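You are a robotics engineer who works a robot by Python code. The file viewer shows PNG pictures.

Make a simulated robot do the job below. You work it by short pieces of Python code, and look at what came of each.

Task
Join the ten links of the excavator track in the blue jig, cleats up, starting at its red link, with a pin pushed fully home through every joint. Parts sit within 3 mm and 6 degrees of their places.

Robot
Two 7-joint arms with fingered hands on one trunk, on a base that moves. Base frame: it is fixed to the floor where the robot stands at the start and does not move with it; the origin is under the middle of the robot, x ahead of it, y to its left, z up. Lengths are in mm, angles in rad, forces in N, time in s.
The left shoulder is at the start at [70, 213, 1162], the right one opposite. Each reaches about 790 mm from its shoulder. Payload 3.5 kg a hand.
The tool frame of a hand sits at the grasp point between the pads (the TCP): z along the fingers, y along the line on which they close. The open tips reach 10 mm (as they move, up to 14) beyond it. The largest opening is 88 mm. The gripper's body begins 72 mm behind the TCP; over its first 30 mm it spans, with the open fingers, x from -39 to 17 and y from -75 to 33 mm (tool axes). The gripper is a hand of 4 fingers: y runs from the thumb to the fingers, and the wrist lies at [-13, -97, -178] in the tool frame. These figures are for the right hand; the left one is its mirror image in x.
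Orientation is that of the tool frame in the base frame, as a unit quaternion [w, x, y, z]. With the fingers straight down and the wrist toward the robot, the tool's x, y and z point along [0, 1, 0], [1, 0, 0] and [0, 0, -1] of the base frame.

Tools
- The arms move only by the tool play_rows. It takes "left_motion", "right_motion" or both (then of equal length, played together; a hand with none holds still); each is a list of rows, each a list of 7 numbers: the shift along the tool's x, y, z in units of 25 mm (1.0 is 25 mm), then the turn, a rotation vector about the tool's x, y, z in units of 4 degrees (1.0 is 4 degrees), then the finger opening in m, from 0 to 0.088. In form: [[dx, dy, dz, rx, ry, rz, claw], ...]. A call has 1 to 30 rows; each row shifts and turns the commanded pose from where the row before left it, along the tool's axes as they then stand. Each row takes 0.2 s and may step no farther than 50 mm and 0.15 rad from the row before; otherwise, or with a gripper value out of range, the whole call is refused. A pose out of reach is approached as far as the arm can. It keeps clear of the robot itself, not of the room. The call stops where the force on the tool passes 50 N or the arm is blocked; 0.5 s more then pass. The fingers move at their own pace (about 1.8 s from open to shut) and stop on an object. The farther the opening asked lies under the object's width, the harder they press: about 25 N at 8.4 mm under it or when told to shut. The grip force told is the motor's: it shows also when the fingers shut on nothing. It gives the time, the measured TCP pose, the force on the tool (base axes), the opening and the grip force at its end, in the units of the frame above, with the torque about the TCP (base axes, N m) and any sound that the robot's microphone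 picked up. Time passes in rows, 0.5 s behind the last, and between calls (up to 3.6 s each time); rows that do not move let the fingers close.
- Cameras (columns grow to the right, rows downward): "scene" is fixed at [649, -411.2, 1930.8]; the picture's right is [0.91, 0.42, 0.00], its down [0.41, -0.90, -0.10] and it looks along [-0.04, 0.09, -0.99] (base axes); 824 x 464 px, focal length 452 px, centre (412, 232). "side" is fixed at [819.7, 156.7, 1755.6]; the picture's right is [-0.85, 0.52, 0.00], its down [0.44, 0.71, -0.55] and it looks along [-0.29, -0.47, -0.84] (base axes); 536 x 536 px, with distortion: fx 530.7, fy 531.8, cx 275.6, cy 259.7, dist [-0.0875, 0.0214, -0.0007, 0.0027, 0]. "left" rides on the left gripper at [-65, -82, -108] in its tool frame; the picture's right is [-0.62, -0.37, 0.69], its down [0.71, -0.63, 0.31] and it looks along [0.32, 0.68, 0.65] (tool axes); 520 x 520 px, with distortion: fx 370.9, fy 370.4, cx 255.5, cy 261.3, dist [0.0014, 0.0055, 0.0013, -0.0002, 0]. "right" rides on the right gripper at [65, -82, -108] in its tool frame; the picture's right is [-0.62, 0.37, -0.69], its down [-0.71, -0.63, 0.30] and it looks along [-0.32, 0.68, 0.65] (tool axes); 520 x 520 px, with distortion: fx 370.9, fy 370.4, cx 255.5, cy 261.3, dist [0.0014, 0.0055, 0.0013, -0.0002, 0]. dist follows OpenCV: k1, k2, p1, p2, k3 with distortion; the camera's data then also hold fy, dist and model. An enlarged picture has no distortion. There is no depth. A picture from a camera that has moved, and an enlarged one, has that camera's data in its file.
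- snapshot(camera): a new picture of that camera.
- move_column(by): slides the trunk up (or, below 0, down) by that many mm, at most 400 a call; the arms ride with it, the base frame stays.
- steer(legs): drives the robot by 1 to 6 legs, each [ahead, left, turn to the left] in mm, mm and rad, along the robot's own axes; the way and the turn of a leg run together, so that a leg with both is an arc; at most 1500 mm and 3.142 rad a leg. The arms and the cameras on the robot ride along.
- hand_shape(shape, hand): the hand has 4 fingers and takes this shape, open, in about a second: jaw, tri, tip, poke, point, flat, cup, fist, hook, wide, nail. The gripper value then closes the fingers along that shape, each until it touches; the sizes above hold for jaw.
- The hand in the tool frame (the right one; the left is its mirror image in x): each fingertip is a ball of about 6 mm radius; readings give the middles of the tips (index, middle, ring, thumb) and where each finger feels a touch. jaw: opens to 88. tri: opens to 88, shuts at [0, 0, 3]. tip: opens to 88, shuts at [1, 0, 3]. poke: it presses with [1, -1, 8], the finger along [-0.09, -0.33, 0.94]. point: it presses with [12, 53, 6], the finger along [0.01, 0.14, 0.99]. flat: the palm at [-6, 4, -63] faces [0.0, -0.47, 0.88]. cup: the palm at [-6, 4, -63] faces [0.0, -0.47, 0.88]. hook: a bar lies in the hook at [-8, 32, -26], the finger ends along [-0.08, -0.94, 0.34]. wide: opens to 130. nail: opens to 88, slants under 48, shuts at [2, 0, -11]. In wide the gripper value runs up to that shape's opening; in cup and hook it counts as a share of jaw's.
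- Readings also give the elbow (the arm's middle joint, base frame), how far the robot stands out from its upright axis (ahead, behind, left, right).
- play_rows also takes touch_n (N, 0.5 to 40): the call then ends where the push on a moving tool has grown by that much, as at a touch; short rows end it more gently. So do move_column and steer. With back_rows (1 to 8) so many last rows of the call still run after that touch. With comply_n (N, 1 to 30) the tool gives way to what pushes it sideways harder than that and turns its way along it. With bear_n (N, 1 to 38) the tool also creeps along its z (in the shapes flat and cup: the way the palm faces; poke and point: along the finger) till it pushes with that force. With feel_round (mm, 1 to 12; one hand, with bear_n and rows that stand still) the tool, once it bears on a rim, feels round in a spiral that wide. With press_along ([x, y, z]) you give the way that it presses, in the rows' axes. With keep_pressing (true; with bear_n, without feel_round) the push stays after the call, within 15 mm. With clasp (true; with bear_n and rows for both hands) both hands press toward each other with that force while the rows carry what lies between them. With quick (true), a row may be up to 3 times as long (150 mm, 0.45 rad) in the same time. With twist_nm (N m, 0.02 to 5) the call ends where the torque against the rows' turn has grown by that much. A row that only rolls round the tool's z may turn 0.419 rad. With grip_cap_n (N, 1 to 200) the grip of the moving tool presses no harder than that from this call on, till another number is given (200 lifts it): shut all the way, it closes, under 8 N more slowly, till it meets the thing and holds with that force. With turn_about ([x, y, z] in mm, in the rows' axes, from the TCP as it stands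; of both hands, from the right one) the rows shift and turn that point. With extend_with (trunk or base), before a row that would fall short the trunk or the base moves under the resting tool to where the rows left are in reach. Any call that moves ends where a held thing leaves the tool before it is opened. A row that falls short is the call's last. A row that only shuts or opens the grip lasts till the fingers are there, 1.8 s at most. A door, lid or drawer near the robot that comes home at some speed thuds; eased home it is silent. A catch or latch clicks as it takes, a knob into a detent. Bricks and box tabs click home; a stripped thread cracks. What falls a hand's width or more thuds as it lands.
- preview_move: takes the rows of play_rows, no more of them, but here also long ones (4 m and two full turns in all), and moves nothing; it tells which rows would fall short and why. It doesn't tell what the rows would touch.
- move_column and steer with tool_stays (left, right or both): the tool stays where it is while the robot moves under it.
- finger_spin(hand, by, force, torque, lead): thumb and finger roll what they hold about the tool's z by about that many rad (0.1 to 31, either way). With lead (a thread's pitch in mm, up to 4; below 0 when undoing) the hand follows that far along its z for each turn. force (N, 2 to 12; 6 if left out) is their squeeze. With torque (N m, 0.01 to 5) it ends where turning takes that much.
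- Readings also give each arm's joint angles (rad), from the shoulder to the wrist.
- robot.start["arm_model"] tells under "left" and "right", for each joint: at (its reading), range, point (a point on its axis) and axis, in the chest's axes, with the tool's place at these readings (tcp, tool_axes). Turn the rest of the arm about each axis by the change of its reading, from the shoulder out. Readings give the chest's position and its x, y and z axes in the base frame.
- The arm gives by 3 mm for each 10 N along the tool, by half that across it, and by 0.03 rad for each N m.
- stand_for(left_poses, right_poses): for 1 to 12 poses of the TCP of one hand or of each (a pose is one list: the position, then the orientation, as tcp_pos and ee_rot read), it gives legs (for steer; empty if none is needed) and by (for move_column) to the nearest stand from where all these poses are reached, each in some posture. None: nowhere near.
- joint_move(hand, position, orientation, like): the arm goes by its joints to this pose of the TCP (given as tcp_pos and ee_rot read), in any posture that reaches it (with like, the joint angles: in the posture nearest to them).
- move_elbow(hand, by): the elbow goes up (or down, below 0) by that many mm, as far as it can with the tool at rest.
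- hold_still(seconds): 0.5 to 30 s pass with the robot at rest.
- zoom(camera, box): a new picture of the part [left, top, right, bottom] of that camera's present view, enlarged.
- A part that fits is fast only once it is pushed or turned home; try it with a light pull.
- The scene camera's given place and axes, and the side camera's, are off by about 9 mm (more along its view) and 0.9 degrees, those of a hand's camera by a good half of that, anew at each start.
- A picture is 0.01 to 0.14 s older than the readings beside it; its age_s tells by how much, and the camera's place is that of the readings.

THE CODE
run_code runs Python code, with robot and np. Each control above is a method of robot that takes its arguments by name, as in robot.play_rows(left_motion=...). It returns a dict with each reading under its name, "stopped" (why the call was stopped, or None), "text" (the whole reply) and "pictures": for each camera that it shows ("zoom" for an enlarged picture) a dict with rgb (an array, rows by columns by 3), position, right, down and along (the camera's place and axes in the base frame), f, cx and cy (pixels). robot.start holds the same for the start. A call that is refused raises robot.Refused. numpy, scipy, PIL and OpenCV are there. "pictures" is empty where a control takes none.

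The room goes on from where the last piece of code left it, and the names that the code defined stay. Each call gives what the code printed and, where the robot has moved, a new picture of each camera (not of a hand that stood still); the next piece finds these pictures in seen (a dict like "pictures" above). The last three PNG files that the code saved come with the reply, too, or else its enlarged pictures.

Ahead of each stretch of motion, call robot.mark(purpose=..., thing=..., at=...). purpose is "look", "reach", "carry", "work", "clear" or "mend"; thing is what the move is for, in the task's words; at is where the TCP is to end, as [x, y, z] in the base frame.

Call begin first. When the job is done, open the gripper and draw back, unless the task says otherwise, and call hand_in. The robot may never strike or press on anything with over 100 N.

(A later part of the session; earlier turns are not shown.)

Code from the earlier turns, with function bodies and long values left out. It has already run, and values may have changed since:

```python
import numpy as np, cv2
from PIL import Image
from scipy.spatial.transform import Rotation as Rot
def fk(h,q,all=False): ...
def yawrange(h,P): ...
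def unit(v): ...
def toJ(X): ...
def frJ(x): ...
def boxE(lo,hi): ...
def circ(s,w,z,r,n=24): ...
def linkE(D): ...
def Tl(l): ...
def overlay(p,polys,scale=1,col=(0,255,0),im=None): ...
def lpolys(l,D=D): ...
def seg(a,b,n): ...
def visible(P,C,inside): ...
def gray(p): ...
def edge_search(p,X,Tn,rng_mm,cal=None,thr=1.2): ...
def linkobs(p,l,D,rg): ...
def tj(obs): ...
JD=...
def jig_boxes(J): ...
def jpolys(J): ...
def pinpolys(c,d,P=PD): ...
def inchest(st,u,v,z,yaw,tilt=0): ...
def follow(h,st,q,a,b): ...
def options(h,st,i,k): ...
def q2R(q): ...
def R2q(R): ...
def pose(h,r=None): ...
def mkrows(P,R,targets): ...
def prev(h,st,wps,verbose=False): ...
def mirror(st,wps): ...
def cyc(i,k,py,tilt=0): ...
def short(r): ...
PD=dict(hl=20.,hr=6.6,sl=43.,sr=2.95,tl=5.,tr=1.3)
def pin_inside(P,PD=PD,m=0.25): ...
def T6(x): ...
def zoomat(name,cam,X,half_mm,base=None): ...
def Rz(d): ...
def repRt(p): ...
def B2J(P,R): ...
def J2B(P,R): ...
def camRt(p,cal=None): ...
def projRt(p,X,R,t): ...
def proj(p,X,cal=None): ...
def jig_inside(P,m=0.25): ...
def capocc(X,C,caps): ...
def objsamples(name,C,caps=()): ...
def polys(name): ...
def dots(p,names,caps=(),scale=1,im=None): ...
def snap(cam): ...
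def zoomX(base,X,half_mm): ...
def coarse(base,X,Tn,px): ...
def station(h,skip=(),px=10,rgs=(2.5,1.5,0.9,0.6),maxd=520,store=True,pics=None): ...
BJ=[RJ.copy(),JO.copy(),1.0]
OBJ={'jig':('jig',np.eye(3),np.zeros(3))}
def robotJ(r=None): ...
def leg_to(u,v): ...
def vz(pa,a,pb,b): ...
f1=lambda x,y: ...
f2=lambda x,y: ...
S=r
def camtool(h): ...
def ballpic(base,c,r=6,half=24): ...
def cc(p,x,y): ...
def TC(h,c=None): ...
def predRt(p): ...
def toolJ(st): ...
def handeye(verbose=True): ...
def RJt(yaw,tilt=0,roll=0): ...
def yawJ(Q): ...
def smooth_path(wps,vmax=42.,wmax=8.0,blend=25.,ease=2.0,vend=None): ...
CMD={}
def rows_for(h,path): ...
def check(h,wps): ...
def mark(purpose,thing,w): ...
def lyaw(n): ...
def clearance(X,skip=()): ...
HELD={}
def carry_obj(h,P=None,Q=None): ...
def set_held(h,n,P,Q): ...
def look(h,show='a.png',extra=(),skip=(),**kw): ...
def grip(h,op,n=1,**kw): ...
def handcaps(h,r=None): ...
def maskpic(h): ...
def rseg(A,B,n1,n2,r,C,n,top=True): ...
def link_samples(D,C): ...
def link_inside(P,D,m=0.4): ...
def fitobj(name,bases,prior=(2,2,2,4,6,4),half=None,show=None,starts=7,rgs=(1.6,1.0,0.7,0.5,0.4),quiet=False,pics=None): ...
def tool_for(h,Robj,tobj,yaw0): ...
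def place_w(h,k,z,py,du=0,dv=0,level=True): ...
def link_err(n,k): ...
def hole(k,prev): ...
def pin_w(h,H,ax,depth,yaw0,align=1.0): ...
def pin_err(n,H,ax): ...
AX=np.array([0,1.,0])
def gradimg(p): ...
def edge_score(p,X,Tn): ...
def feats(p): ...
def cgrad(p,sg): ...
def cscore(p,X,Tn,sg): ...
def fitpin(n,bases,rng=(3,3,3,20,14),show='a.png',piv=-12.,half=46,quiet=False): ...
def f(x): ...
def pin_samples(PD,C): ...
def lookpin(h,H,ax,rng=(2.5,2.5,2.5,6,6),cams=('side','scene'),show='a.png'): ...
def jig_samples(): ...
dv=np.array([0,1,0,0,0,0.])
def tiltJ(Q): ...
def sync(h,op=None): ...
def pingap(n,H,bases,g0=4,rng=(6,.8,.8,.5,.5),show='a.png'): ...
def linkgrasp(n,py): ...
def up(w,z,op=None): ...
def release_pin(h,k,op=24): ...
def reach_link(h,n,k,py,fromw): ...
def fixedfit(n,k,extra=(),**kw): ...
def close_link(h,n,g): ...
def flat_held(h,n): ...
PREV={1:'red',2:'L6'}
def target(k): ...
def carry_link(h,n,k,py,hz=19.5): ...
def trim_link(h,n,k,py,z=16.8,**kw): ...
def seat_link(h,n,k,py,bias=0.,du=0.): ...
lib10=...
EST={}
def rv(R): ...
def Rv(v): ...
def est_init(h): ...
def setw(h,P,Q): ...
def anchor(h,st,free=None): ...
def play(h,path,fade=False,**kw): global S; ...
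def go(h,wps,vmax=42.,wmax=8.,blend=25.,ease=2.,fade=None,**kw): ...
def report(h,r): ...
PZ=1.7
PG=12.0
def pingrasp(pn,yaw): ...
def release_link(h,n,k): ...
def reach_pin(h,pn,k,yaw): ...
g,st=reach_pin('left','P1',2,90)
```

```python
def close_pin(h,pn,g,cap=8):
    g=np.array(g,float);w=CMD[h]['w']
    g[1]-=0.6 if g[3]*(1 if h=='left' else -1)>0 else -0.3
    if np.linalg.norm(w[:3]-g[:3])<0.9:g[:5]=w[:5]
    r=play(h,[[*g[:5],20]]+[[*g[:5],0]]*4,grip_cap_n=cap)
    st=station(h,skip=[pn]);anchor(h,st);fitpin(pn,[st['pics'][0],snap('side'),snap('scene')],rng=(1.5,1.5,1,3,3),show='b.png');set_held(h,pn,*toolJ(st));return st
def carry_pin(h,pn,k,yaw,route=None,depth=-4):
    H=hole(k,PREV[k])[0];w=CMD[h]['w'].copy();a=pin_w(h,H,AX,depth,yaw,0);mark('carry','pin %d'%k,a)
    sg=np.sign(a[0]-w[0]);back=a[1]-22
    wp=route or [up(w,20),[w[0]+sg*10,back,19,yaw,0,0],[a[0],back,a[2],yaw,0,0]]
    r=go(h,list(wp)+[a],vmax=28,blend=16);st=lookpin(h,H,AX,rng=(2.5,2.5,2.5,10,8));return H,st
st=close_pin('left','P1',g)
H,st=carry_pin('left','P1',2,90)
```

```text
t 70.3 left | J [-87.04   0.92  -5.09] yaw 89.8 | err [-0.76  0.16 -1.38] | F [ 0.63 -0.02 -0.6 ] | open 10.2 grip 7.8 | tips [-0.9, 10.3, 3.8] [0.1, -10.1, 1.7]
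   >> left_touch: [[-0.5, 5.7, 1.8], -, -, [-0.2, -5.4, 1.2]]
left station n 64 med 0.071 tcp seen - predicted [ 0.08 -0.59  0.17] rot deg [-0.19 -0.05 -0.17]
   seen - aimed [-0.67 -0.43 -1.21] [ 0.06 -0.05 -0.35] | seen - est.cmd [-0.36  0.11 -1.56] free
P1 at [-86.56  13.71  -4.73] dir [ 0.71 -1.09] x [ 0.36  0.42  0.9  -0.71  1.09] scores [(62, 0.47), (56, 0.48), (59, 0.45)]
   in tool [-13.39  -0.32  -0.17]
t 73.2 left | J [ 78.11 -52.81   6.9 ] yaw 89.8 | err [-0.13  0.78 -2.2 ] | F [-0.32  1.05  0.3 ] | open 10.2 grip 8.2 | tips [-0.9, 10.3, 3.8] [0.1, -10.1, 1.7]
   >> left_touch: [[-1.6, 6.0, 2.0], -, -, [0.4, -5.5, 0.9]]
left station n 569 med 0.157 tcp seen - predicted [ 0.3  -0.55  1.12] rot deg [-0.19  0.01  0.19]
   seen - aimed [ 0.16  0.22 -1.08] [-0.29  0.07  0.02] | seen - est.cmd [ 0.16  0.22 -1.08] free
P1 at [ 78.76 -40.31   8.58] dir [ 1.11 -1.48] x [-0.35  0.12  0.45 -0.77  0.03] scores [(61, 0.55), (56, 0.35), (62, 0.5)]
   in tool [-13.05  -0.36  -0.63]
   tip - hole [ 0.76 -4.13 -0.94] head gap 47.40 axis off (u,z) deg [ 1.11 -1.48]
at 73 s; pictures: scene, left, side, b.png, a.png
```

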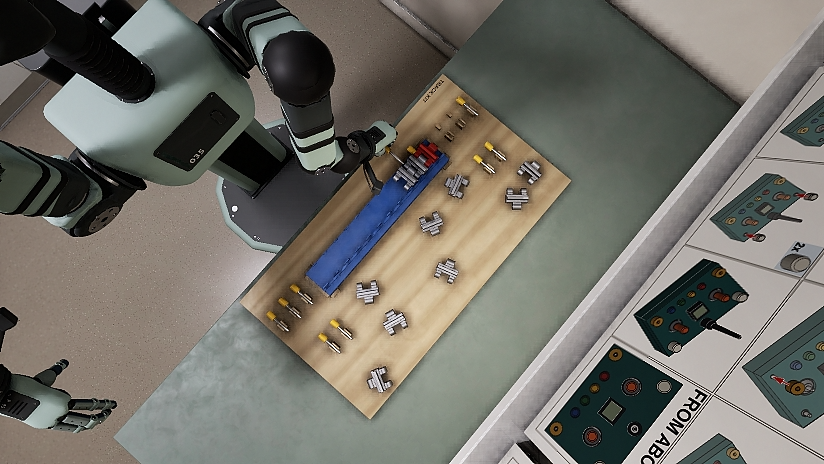

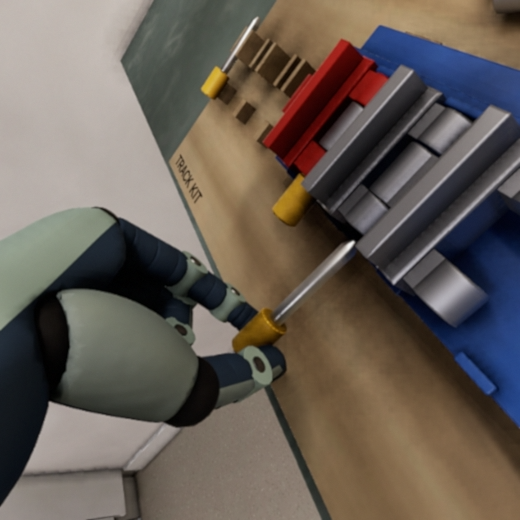

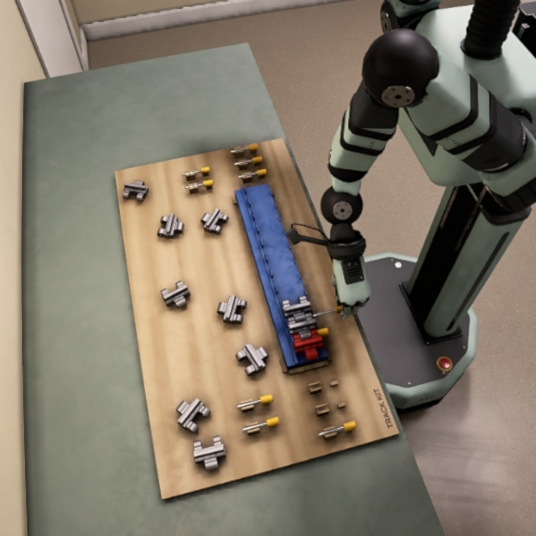

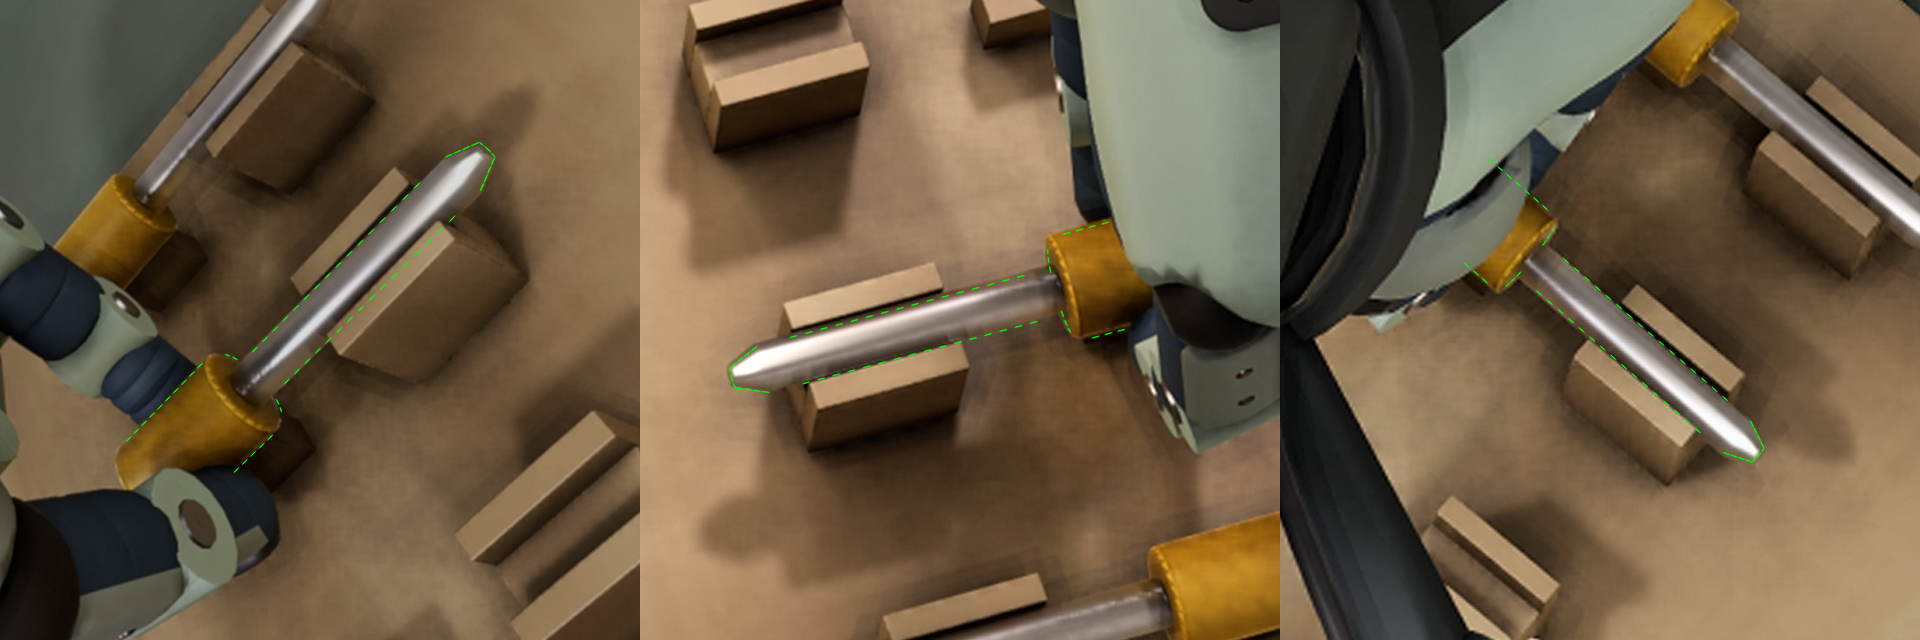

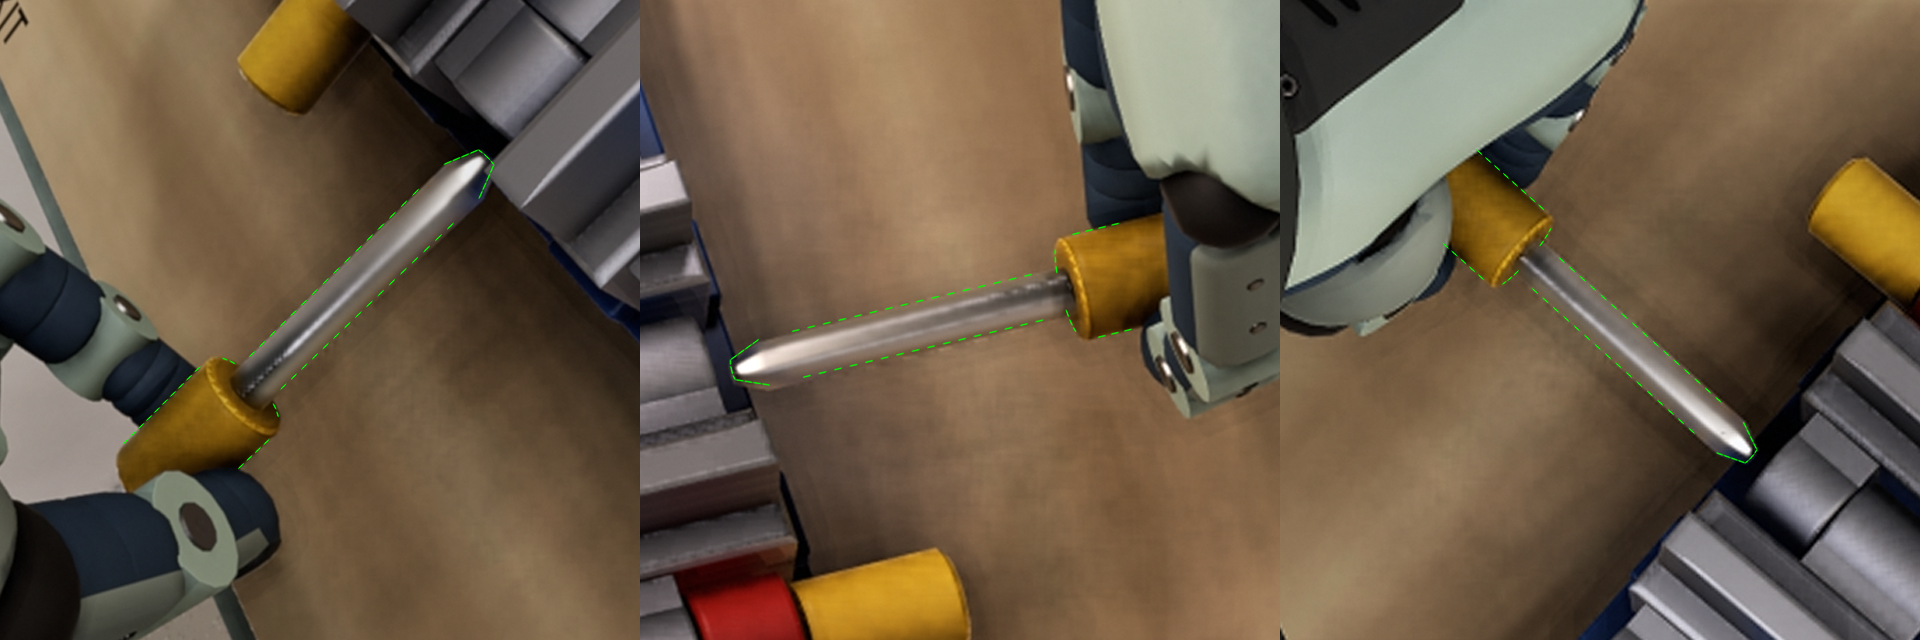

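```python
def insert_pin(h,k,yaw,H,touch=6.5,over=5.):
    n=HELD[h][0];mark('work','pin %d'%k,pin_w(h,H,AX,PD['sl'],yaw));a=pin_w(h,H,AX,0,yaw);L_=PD['sl']
    r=play(h,[a+dv*d for d in[-2,0.8,4.5,9,14,19,24,29,33,36.5,39.5,42]+list(np.arange(L_+0.7,L_+over+.1,1.5))],touch_n=touch)
    st=station(h,skip=[n]);anchor(h,st,free=False)
    gap=pingap(n,H,[st['pics'][0],snap('side'),snap('scene')],g0=2,rng=(6,.8,.8,.5,.5));set_held(h,n,*toolJ(st));return gap
gap=insert_pin('left',2,90,H)
```

```text
t 77.0 left | J [78.98 -6.28  7.73] yaw 91.1 | err [ 0.24 -4.04  0.23] | F [ 0.91 -3.38  0.2 ] | open 10.8 grip 8.0 | tips [-0.9, 10.3, 3.8] [0.1, -10.1, 1.7]
   >> left_touch: [[-2.0, 8.0, 3.6], -, -, [-1.1, -5.9, 2.1]]
   >> stopped in row 15 (left hand): the force on the tool changed by as much as was asked; the commanded pose now lies on the row's line, as far along as the tool got
left station n 795 med 0.196 tcp seen - predicted [0.24 0.62 0.62] rot deg [ 0.19  0.12 -0.11]
   seen - aimed [0.24 0.62 0.62] [ 0.18  0.27 -0.11] | seen - est.cmd [0.24 0.62 0.62] 
P1 at [78.67  7.09  8.78] dir [-0.03  0.07] x [ 2.    0.16  0.37  0.03 -0.07] scores [(10, 0.81), (5, 0.78), (12, 0.6)]
   tip - hole [-0.19 43.3   0.44] head gap -0.00 axis off (u,z) deg [-0.03  0.07]
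   in tool [-12.77   0.32  -0.08]
at 77 s; pictures: scene, left, side, a.png
```

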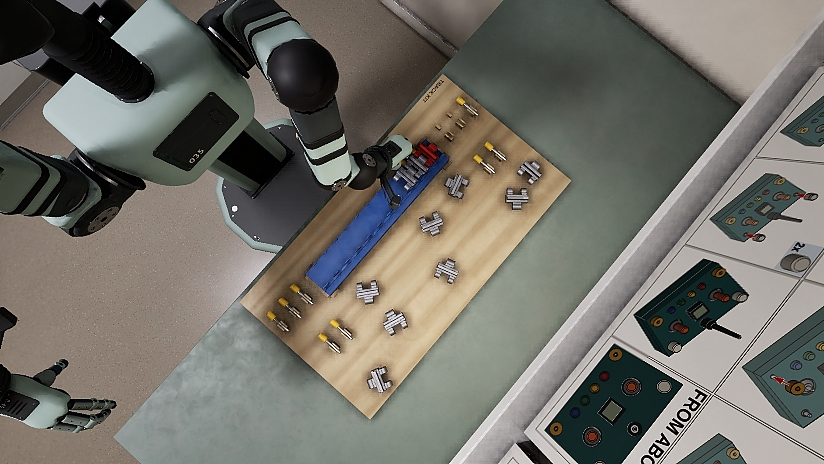

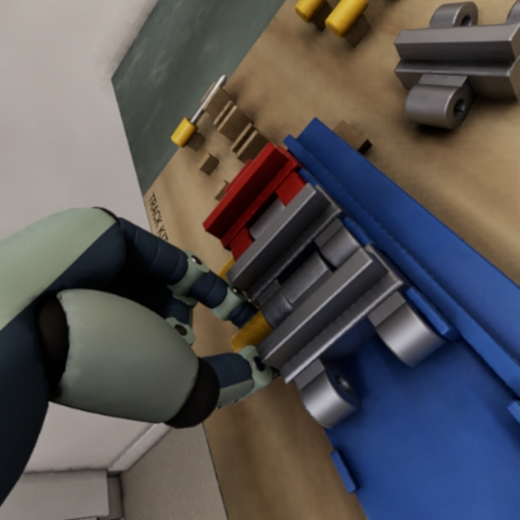

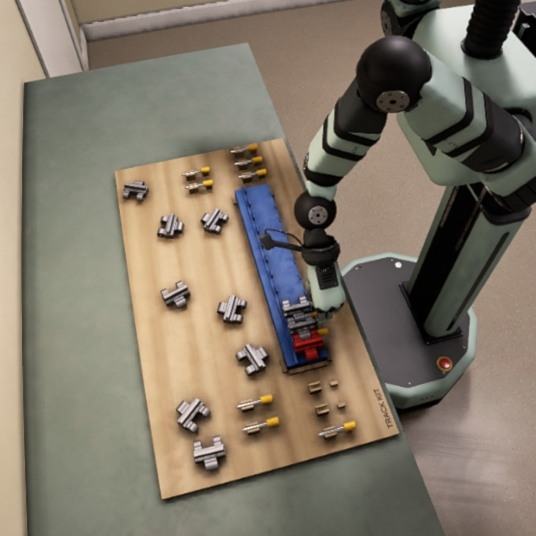

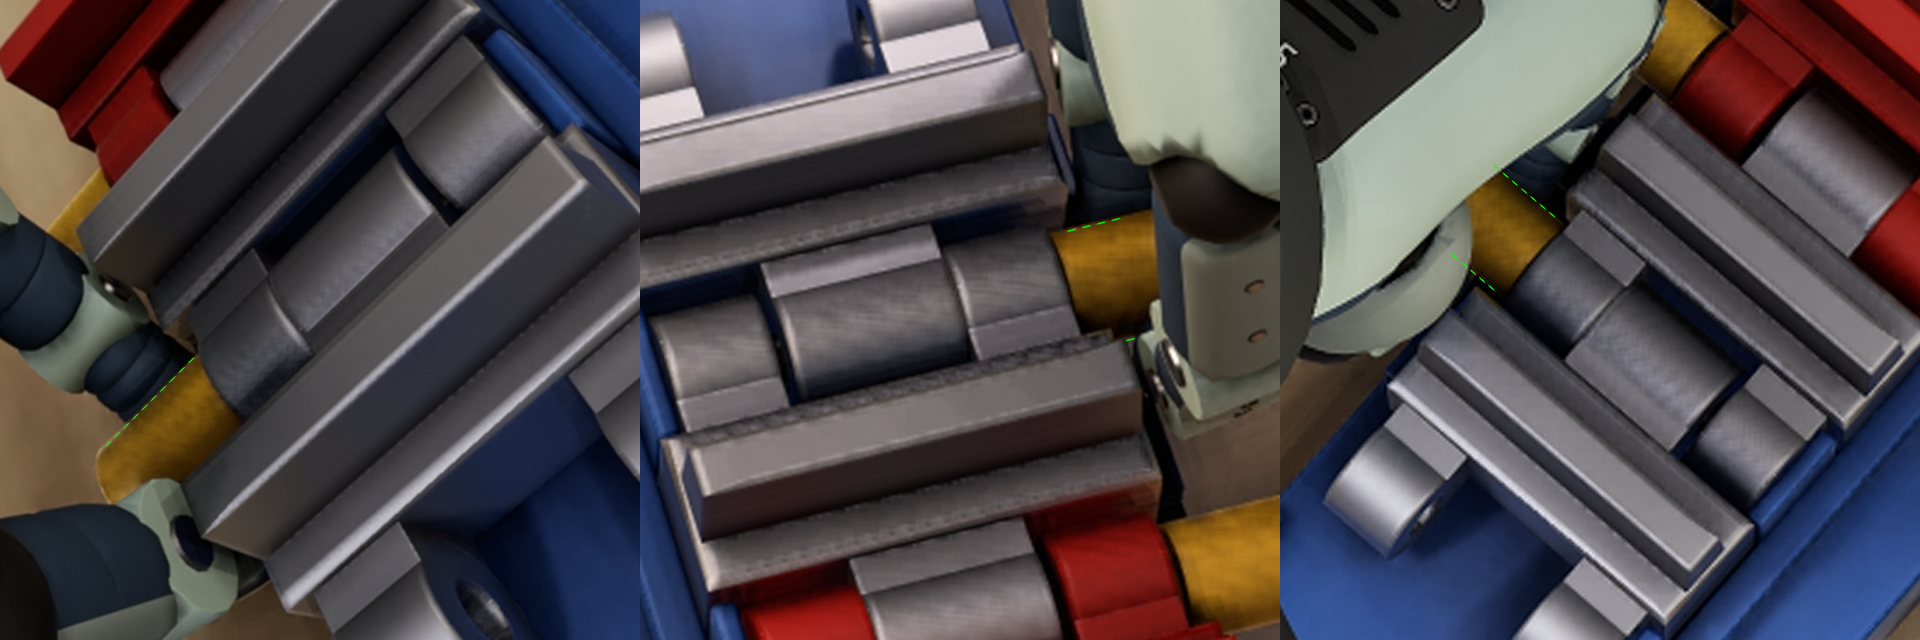

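```python
w=CMD['left']['w'].copy()
r=play('left',[w-dv*d for d in(2,3.7,5,5,5)])
st=station('left',skip=['P1']);anchor('left',st,free=False)
gap=pingap('P1',H,[st['pics'][0],snap('side'),snap('scene')],g0=2,rng=(4,.8,.8,.5,.5))
```

```text
t 78.9 left | J [78.91 -7.46  7.42] yaw 91.2 | err [-0.31  3.2  -0.93] | F [-1.17  0.07 -0.2 ] | open 9.5 grip 7.8 | tips [-0.9, 10.3, 3.8] [-0.8, -9.5, 1.7]
   >> left_touch: [[-1.3, 6.8, 0.9], -, -, [-0.8, -5.6, 1.5]]
left station n 777 med 0.207 tcp seen - predicted [-0.11 -1.34 -0.19] rot deg [ 0.28  0.08 -0.21]
   seen - aimed [-0.42  1.85 -1.12] [ 0.37 -0.08  0.01] | seen - est.cmd [-0.18  2.48 -0.49] 
P1 at [78.43  6.36  7.93] dir [-0.15 -0.03] x [ 1.27  0.38 -0.46  0.15  0.03] scores [(10, 0.79), (7, 0.68), (14, 0.67)]
   tip - hole [-0.53 42.57 -0.49] head gap 0.73 axis off (u,z) deg [-0.15 -0.03]
at 79 s; pictures: scene, side, a.png
```

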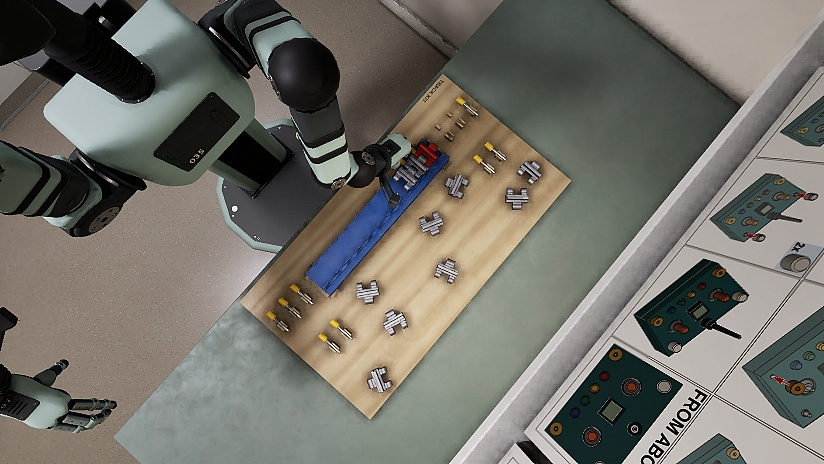

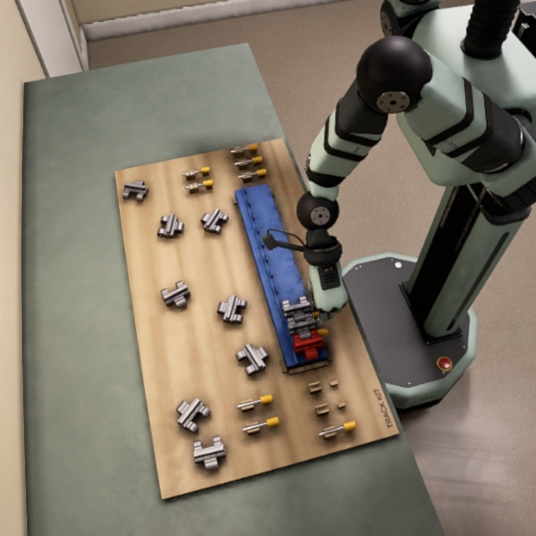

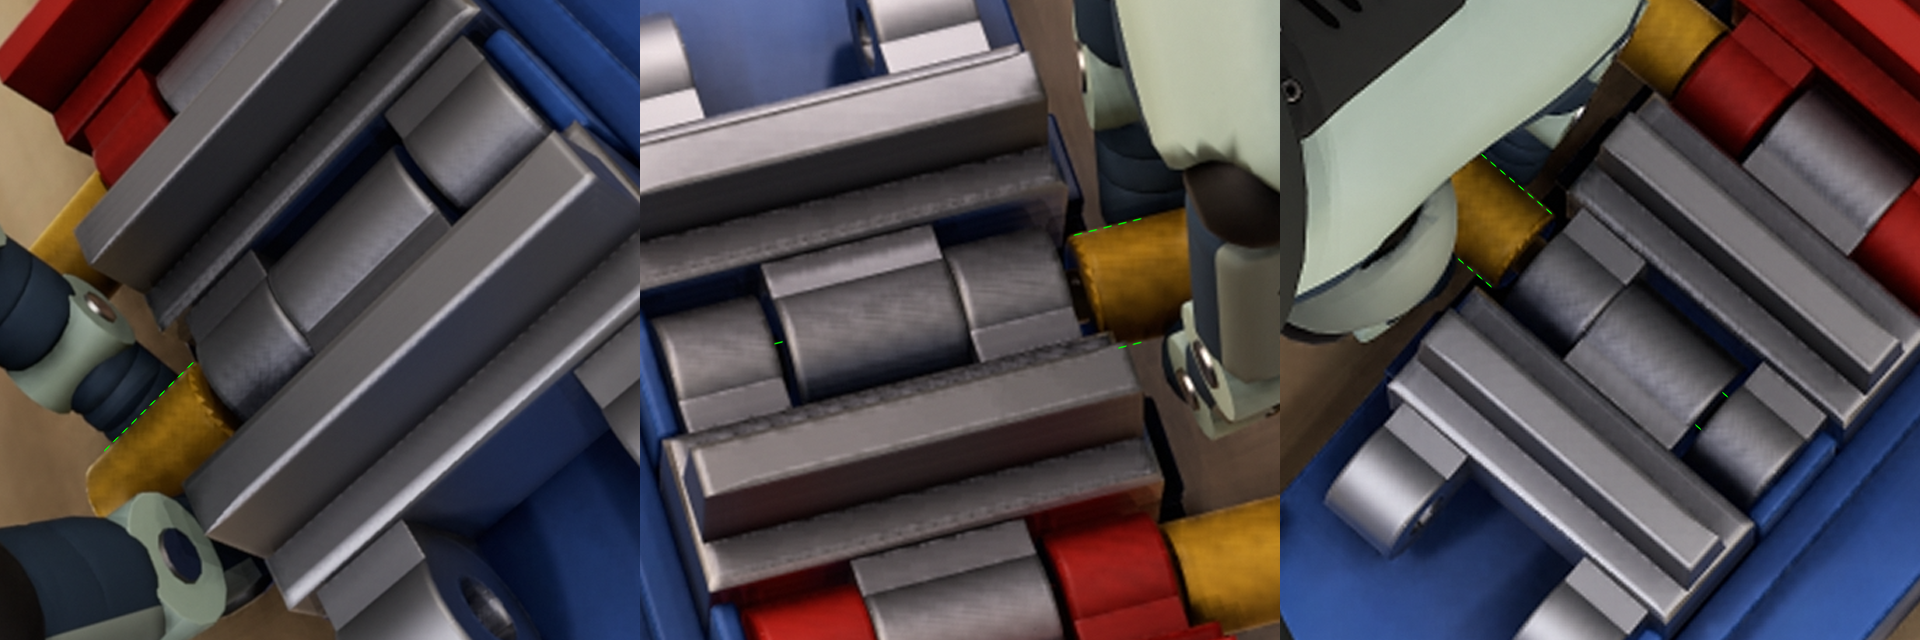

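```python
w=CMD['left']['w'].copy()+[0.2,0,0.6,0,0,0]
r=play('left',[w+dv*d for d in(2,4,5.5,7,8.5,10,11.5,13)],touch_n=14,grip_cap_n=16)
st=station('left',skip=['P1']);anchor('left',st,free=False)
def jointpic(k,bases,fn='a.png',half=26):
    c=np.array([JD['u0']+(k-.5)*JD['pit'],3,10]);ims=[]
    for b in bases:
        p=zoomX(b,c,half)
        if p is not None:im=cv2.resize(p['rgb'],None,fx=1.4,fy=1.4,interpolation=cv2.INTER_CUBIC);h,w=im.shape[:2];ims.append(im[h//2-320:h//2+320,w//2-320:w//2+320])
    Image.fromarray(np.hstack(ims)).save(fn)
jointpic(2,[st['pics'][0],snap('side'),snap('scene')])
```

```text
t 81.2 left | J [77.72 -4.55  8.74] yaw 91.6 | err [-1.28 -8.75  0.9 ] | F [ 0.74 -4.89  1.5 ] | open 9.0 grip 15.6 | tips [-1.1, 8.6, 3.0] [-0.3, -9.4, 2.3]
   >> left_touch: [[-0.5, 6.7, 2.7], -, -, [0.1, -5.9, 1.7]]
   >> stopped in row 8 (left hand): the force on the tool changed by as much as was asked; the commanded pose now lies on the row's line, as far along as the tool got
left station n 782 med 0.203 tcp seen - predicted [ 1.29 -0.45 -0.73] rot deg [ 0.44  0.25 -0.21]
   seen - aimed [ 1.29 -0.45 -0.73] [ 0.44  0.32 -0.21] | seen - est.cmd [ 1.29 -0.45 -0.73]
at 81 s; pictures: scene, left, side, a.png
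```

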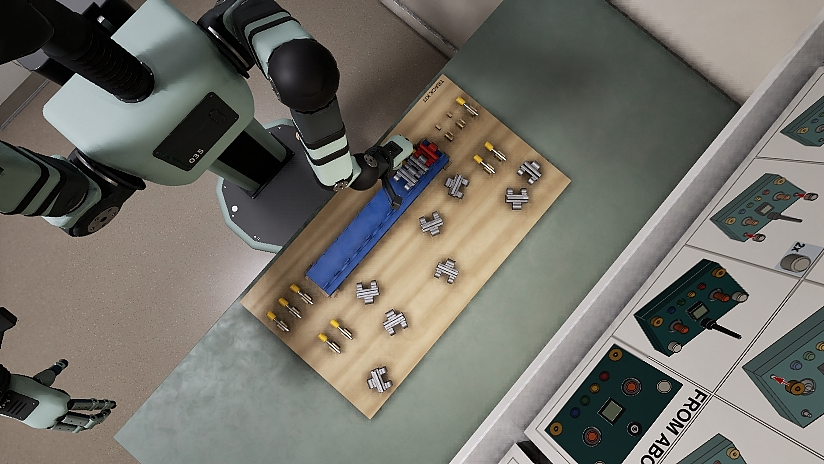

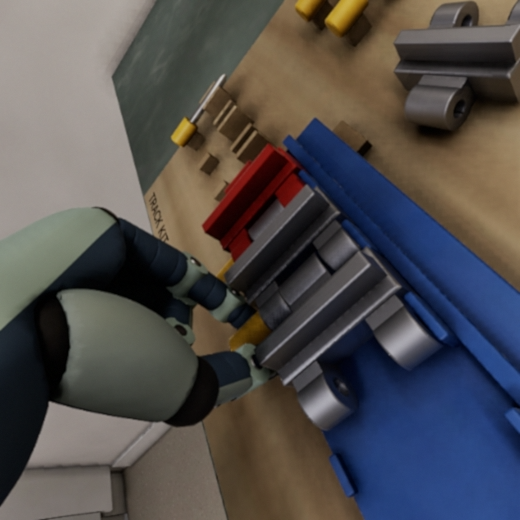

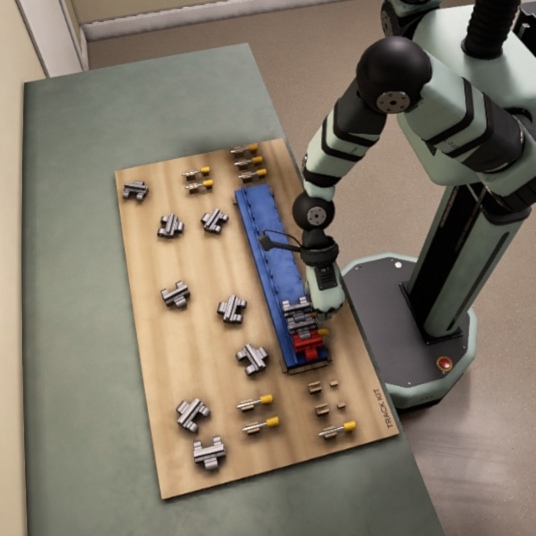

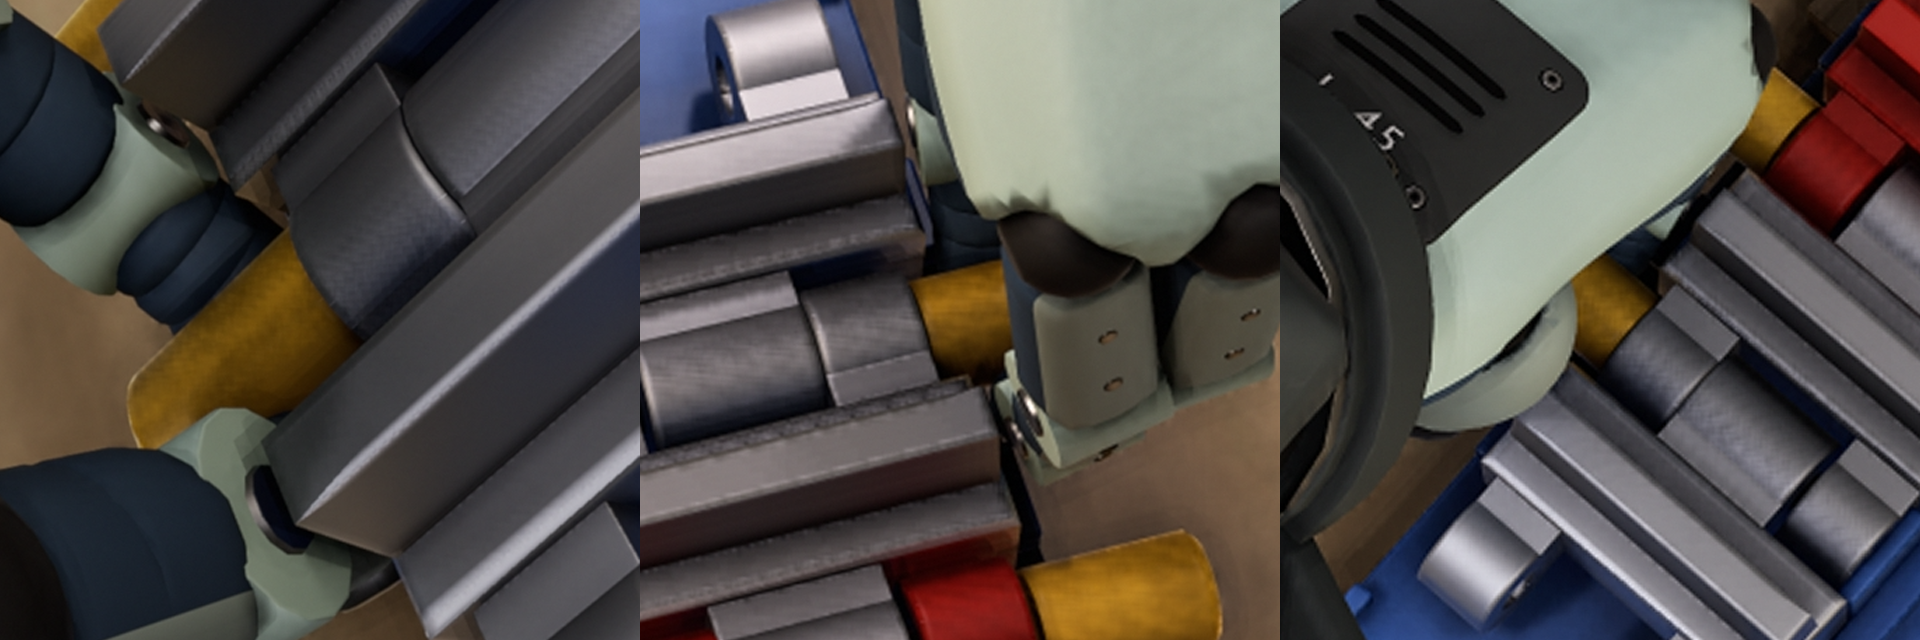

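```python
w=CMD['left']['w'].copy()
r=play('left',[w-dv*d for d in(2,4,5.5,5.5,5.5)])
st=station('left',skip=['P1']);anchor('left',st,free=False)
jointpic(2,[st['pics'][0],snap('side'),snap('scene')])
```

```text
t 82.4 left | J [77.98 -6.48  7.32] yaw 91.2 | err [-1.02  4.03 -0.68] | F [0.45 0.24 0.4 ] | open 9.0 grip 15.1 | tips [-1.1, 8.6, 3.0] [-0.3, -9.4, 2.3]
   >> left_touch: [[-0.8, 7.1, 2.4], -, -, [-1.0, -6.1, 0.8]]
left station n 767 med 0.196 tcp seen - predicted [ 1.6  -2.04  0.86] rot deg [ 0.33  0.15 -0.05]
   seen - aimed [0.58 1.99 0.17] [ 0.64 -0.14 -0.19] | seen - est.cmd [ 1.86  1.53 -0.56]
at 82 s; pictures: scene, left, side, a.png
```

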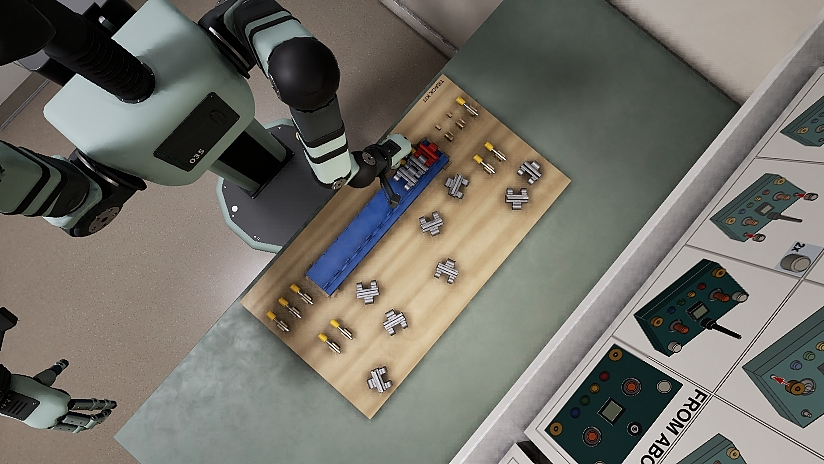

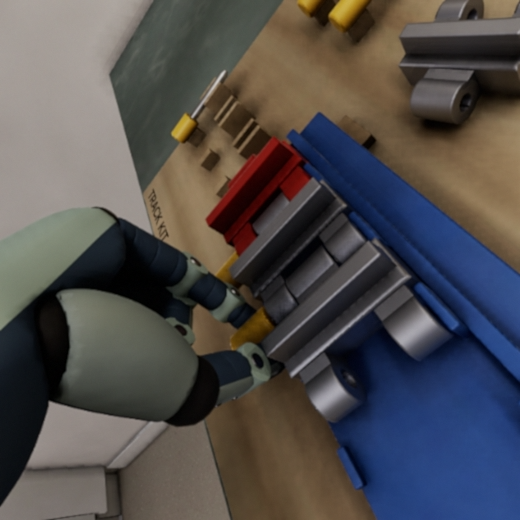

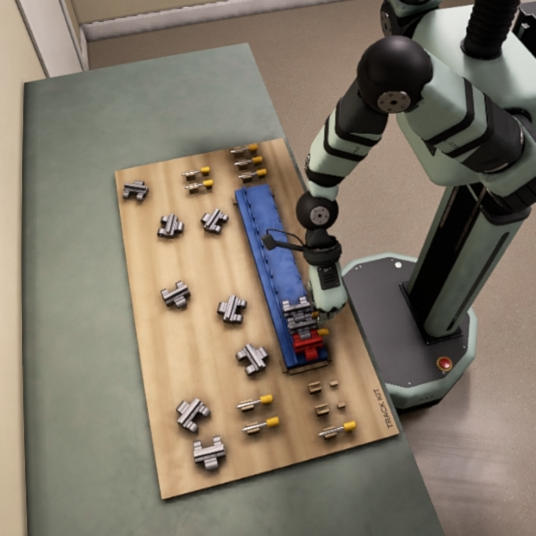

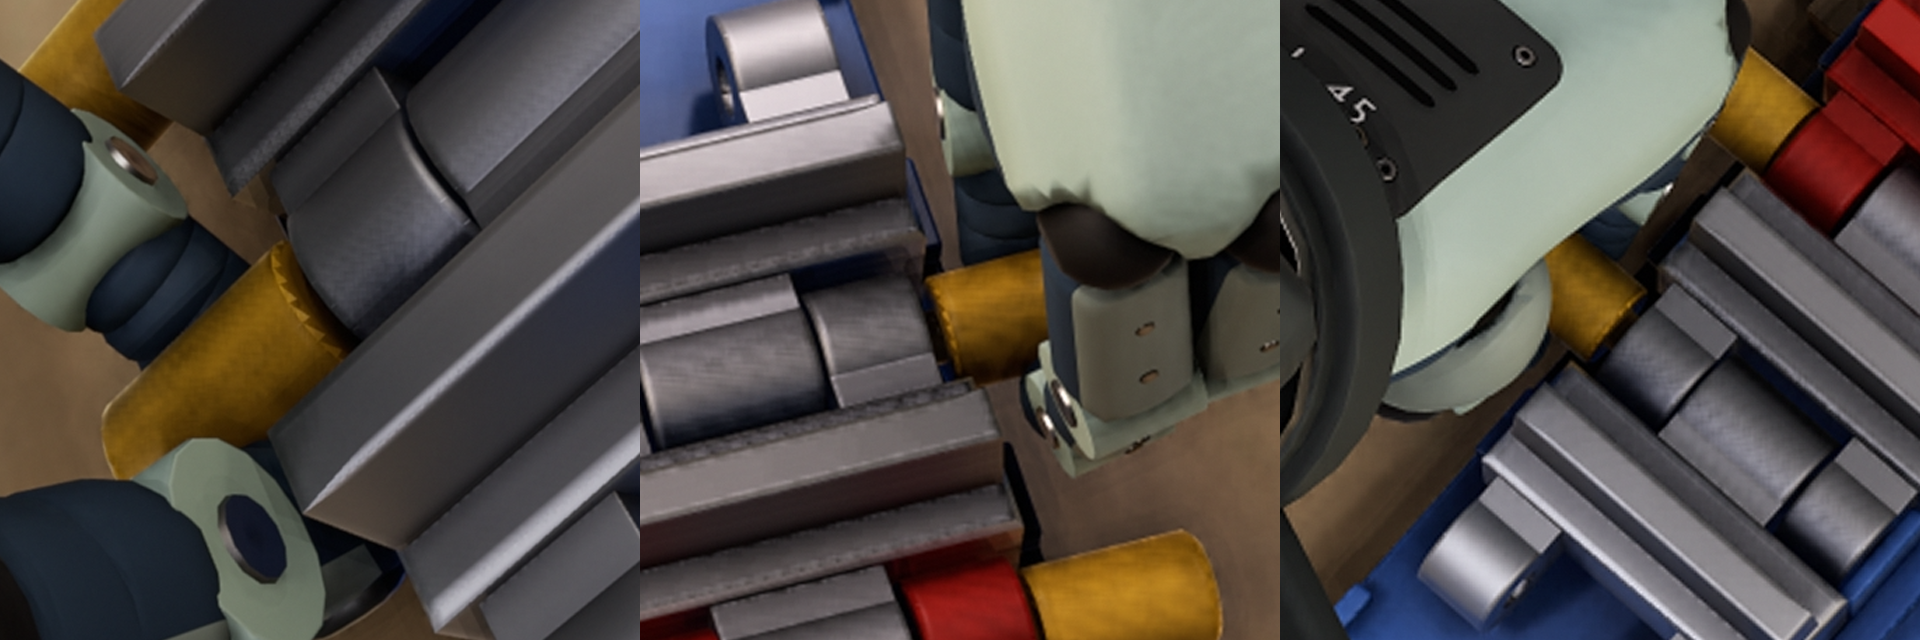

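```python
w=CMD['left']['w'].copy()
r=play('left',[w+dv*d for d in(2,3.8,5.2,6.2)],touch_n=5)
def release_pin(h,k,op=22):
    n=HELD.pop(h)[0];w=CMD[h]['w'].copy();mark('clear','pin %d'%k,up(w,50));r=grip(h,op,grip_cap_n=200)
    OBJ[n]=('pin',Rz(90),hole(k,PREV[k])[0]-AX*0.2)
    st=station(h,skip=[n]);EST[h]['moved']=True;anchor(h,st);jointpic(k,[st['pics'][0],snap('side'),snap('scene')],'c.png');return CMD[h]['w'].copy()
w=release_pin('left',2)
def precheck(h,n,k,py,pn,pyaw):
    g=linkgrasp(n,py);u=JD['u0']+k*JD['pit'];p=pingrasp(pn,pyaw);uh=u-JD['pit']/2
    return check(h,[up(CMD[h]['w'],50),up(g,40),g,up(g,50),[u,29,70,py,0,41],[u,29,15,py,0,41],[u,29,55,py,0,41],up(p,45),p,up(p,20),[uh,-75,12,pyaw,0,0],[uh,-3,10,pyaw,0,0]])
print(precheck('left','L1',3,180,'P2',90))
```

```text
t 84.0 left | J [78.23 -3.45  7.93] yaw 91.3 | err [-1.35 -1.13 -0.25] | F [ 0.6  -2.33 -0.  ] | open 9.0 grip 16.0 | tips [-1.1, 8.6, 3.0] [-0.3, -9.4, 2.3]
   >> left_touch: [[-0.8, 6.6, 2.2], -, -, [-0.1, -5.8, 1.4]]
   >> stopped in row 4 (left hand): the force on the tool changed by as much as was asked; the commanded pose now lies on the row's line, as far along as the tool got
t 84.6 left | J [78.84 -4.43  8.13] yaw 91.3 | err [ 0.61 -0.98  0.2 ] | F [ 0.16 -2.98  0.6 ] | open 10.8 grip 0.0 | tips [0.6, 10.8, 3.0] [1.1, -10.9, 2.4]
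   >> left_touch: [[-2.4, 8.4, 4.0], -, -, [-1.2, -8.4, 3.5]]
left station n 806 med 0.196 tcp seen - predicted [ 0.4  -0.01  0.74] rot deg [ 0.41  0.12 -0.15]
   seen - aimed [ 1.01 -0.99  0.94] [-0.   -0.38 -0.15] | seen - est.cmd [ 1.01 -0.99  0.94] 
every row is in reach
at 85 s; pictures: scene, left, side, c.png
```

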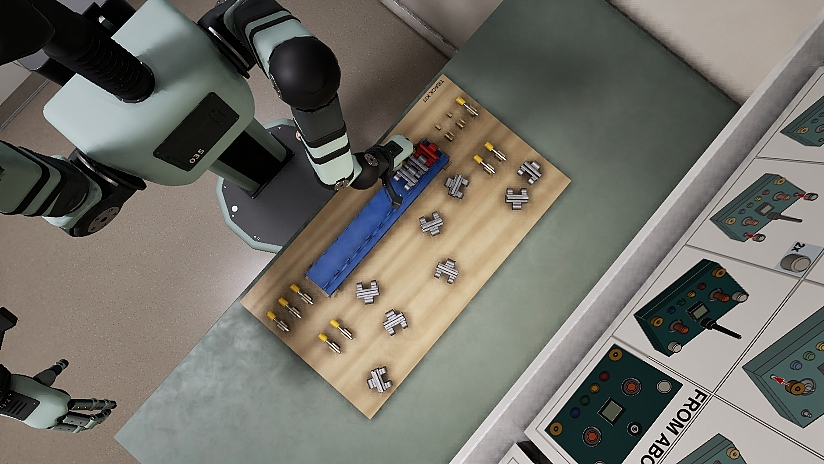

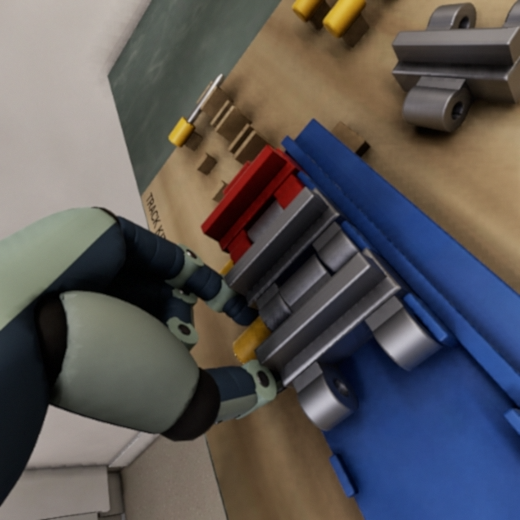

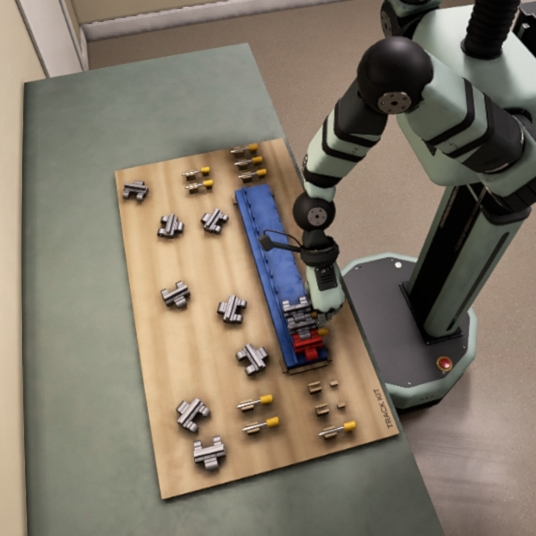

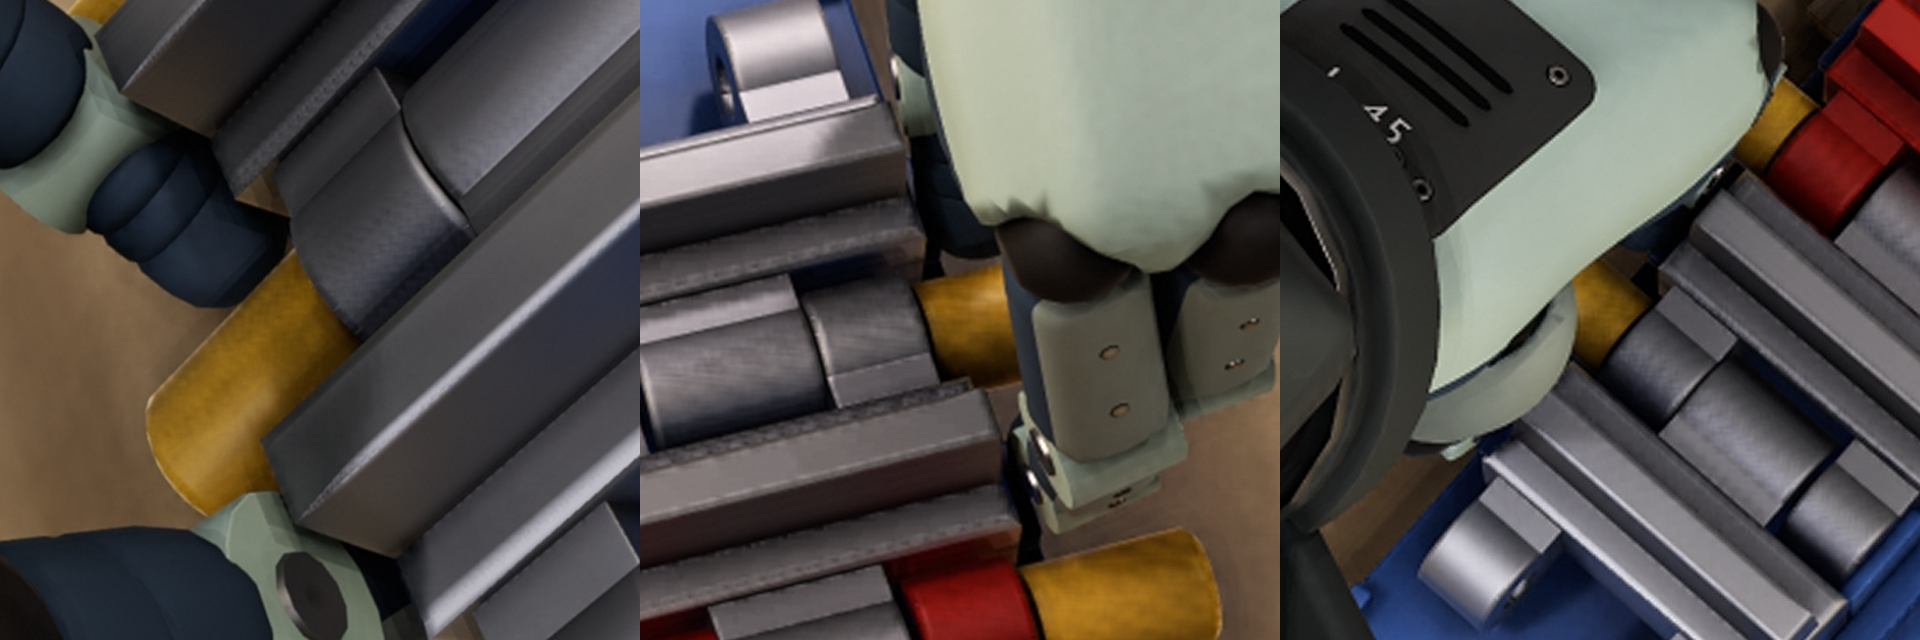

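```python
def reach_link(h,n,k,py):
    w=CMD[h]['w'].copy();g=linkgrasp(n,py);mark('reach','track link %d'%k,g);a=w+[0,-7,5,0,0,0];b=up(a,52,26)
    p1=smooth_path([w,a,b,up(g,42),g],36,8,22,2);r=play(h,p1,fade=True)
    st=look(h,show=None);P,Q=toolJ(st);print('   link in tool',Q.T@(OBJ[n][2]-P));return g,st
def close_link(h,n,g):
    g=np.array(g,float);w=CMD[h]['w'];rows=[]
    if np.linalg.norm(w[:3]-g[:3])>1.3:rows=[[*g[:5],58]]
    else:g[:5]=w[:5]
    r=play(h,rows+[[*g[:5],41]]*3)
    st=station(h,skip=[n],store=False);P,Q=toolJ(st);anchor(h,st)
    fitobj(n,[st['pics'][0],snap('side'),snap('scene')],prior=(1.5,1.5,.2,.5,.5,2),starts=3,half=42);set_held(h,n,P,Q);return st
g,st=reach_link('left','L1',3,180)
fixedfit('L4',2);fixedfit('L6',1);jointpic(2,[snap('side'),snap('scene')],half=50)
```

```text
t 88.7 left | J [-34.87 254.66  -5.85] yaw 39.7 | err [-0.42  0.21  1.08] | F [0.09 0.76 0.2 ] | open 64.4 grip 0.1 | tips [-0.1, 37.9, 2.8] [-0.2, -38.9, 1.8]
left station n 174 med 0.103 tcp seen - predicted [-0.79  0.16 -0.85] rot deg [ 0.12  0.   -0.1 ]
   seen - aimed [-1.21  0.37  0.23] [ 0.1   0.22 -0.19] | seen - est.cmd [-1.21  0.37  0.23] free
   link in tool [-0.72 -1.11 15.82]
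L4 at [96.36 29.78 -0.15] yaw,pitch,roll [-0.79  0.01 -0.01] n [163, 161] scores [0.64 0.63 0.63] sd [0.03 0.03 0.08 0.18 0.15 0.07]
   link 2 off its place by [-0.84  0.78 -0.15] knuckle [-0.84  1.03 -0.14]
L6 at [60.2  30.52 -0.  ] yaw,pitch,roll [-0.07 -0.02 -0.01] n [153, 151] scores [0.64 0.64 0.64] sd [0.03 0.03 0.08 0.21 0.15 0.08]
   link 1 off its place by [-0.7   1.52 -0.  ] knuckle [-0.7   1.55 -0.01]
at 89 s; pictures: scene, left, side, a.png
```

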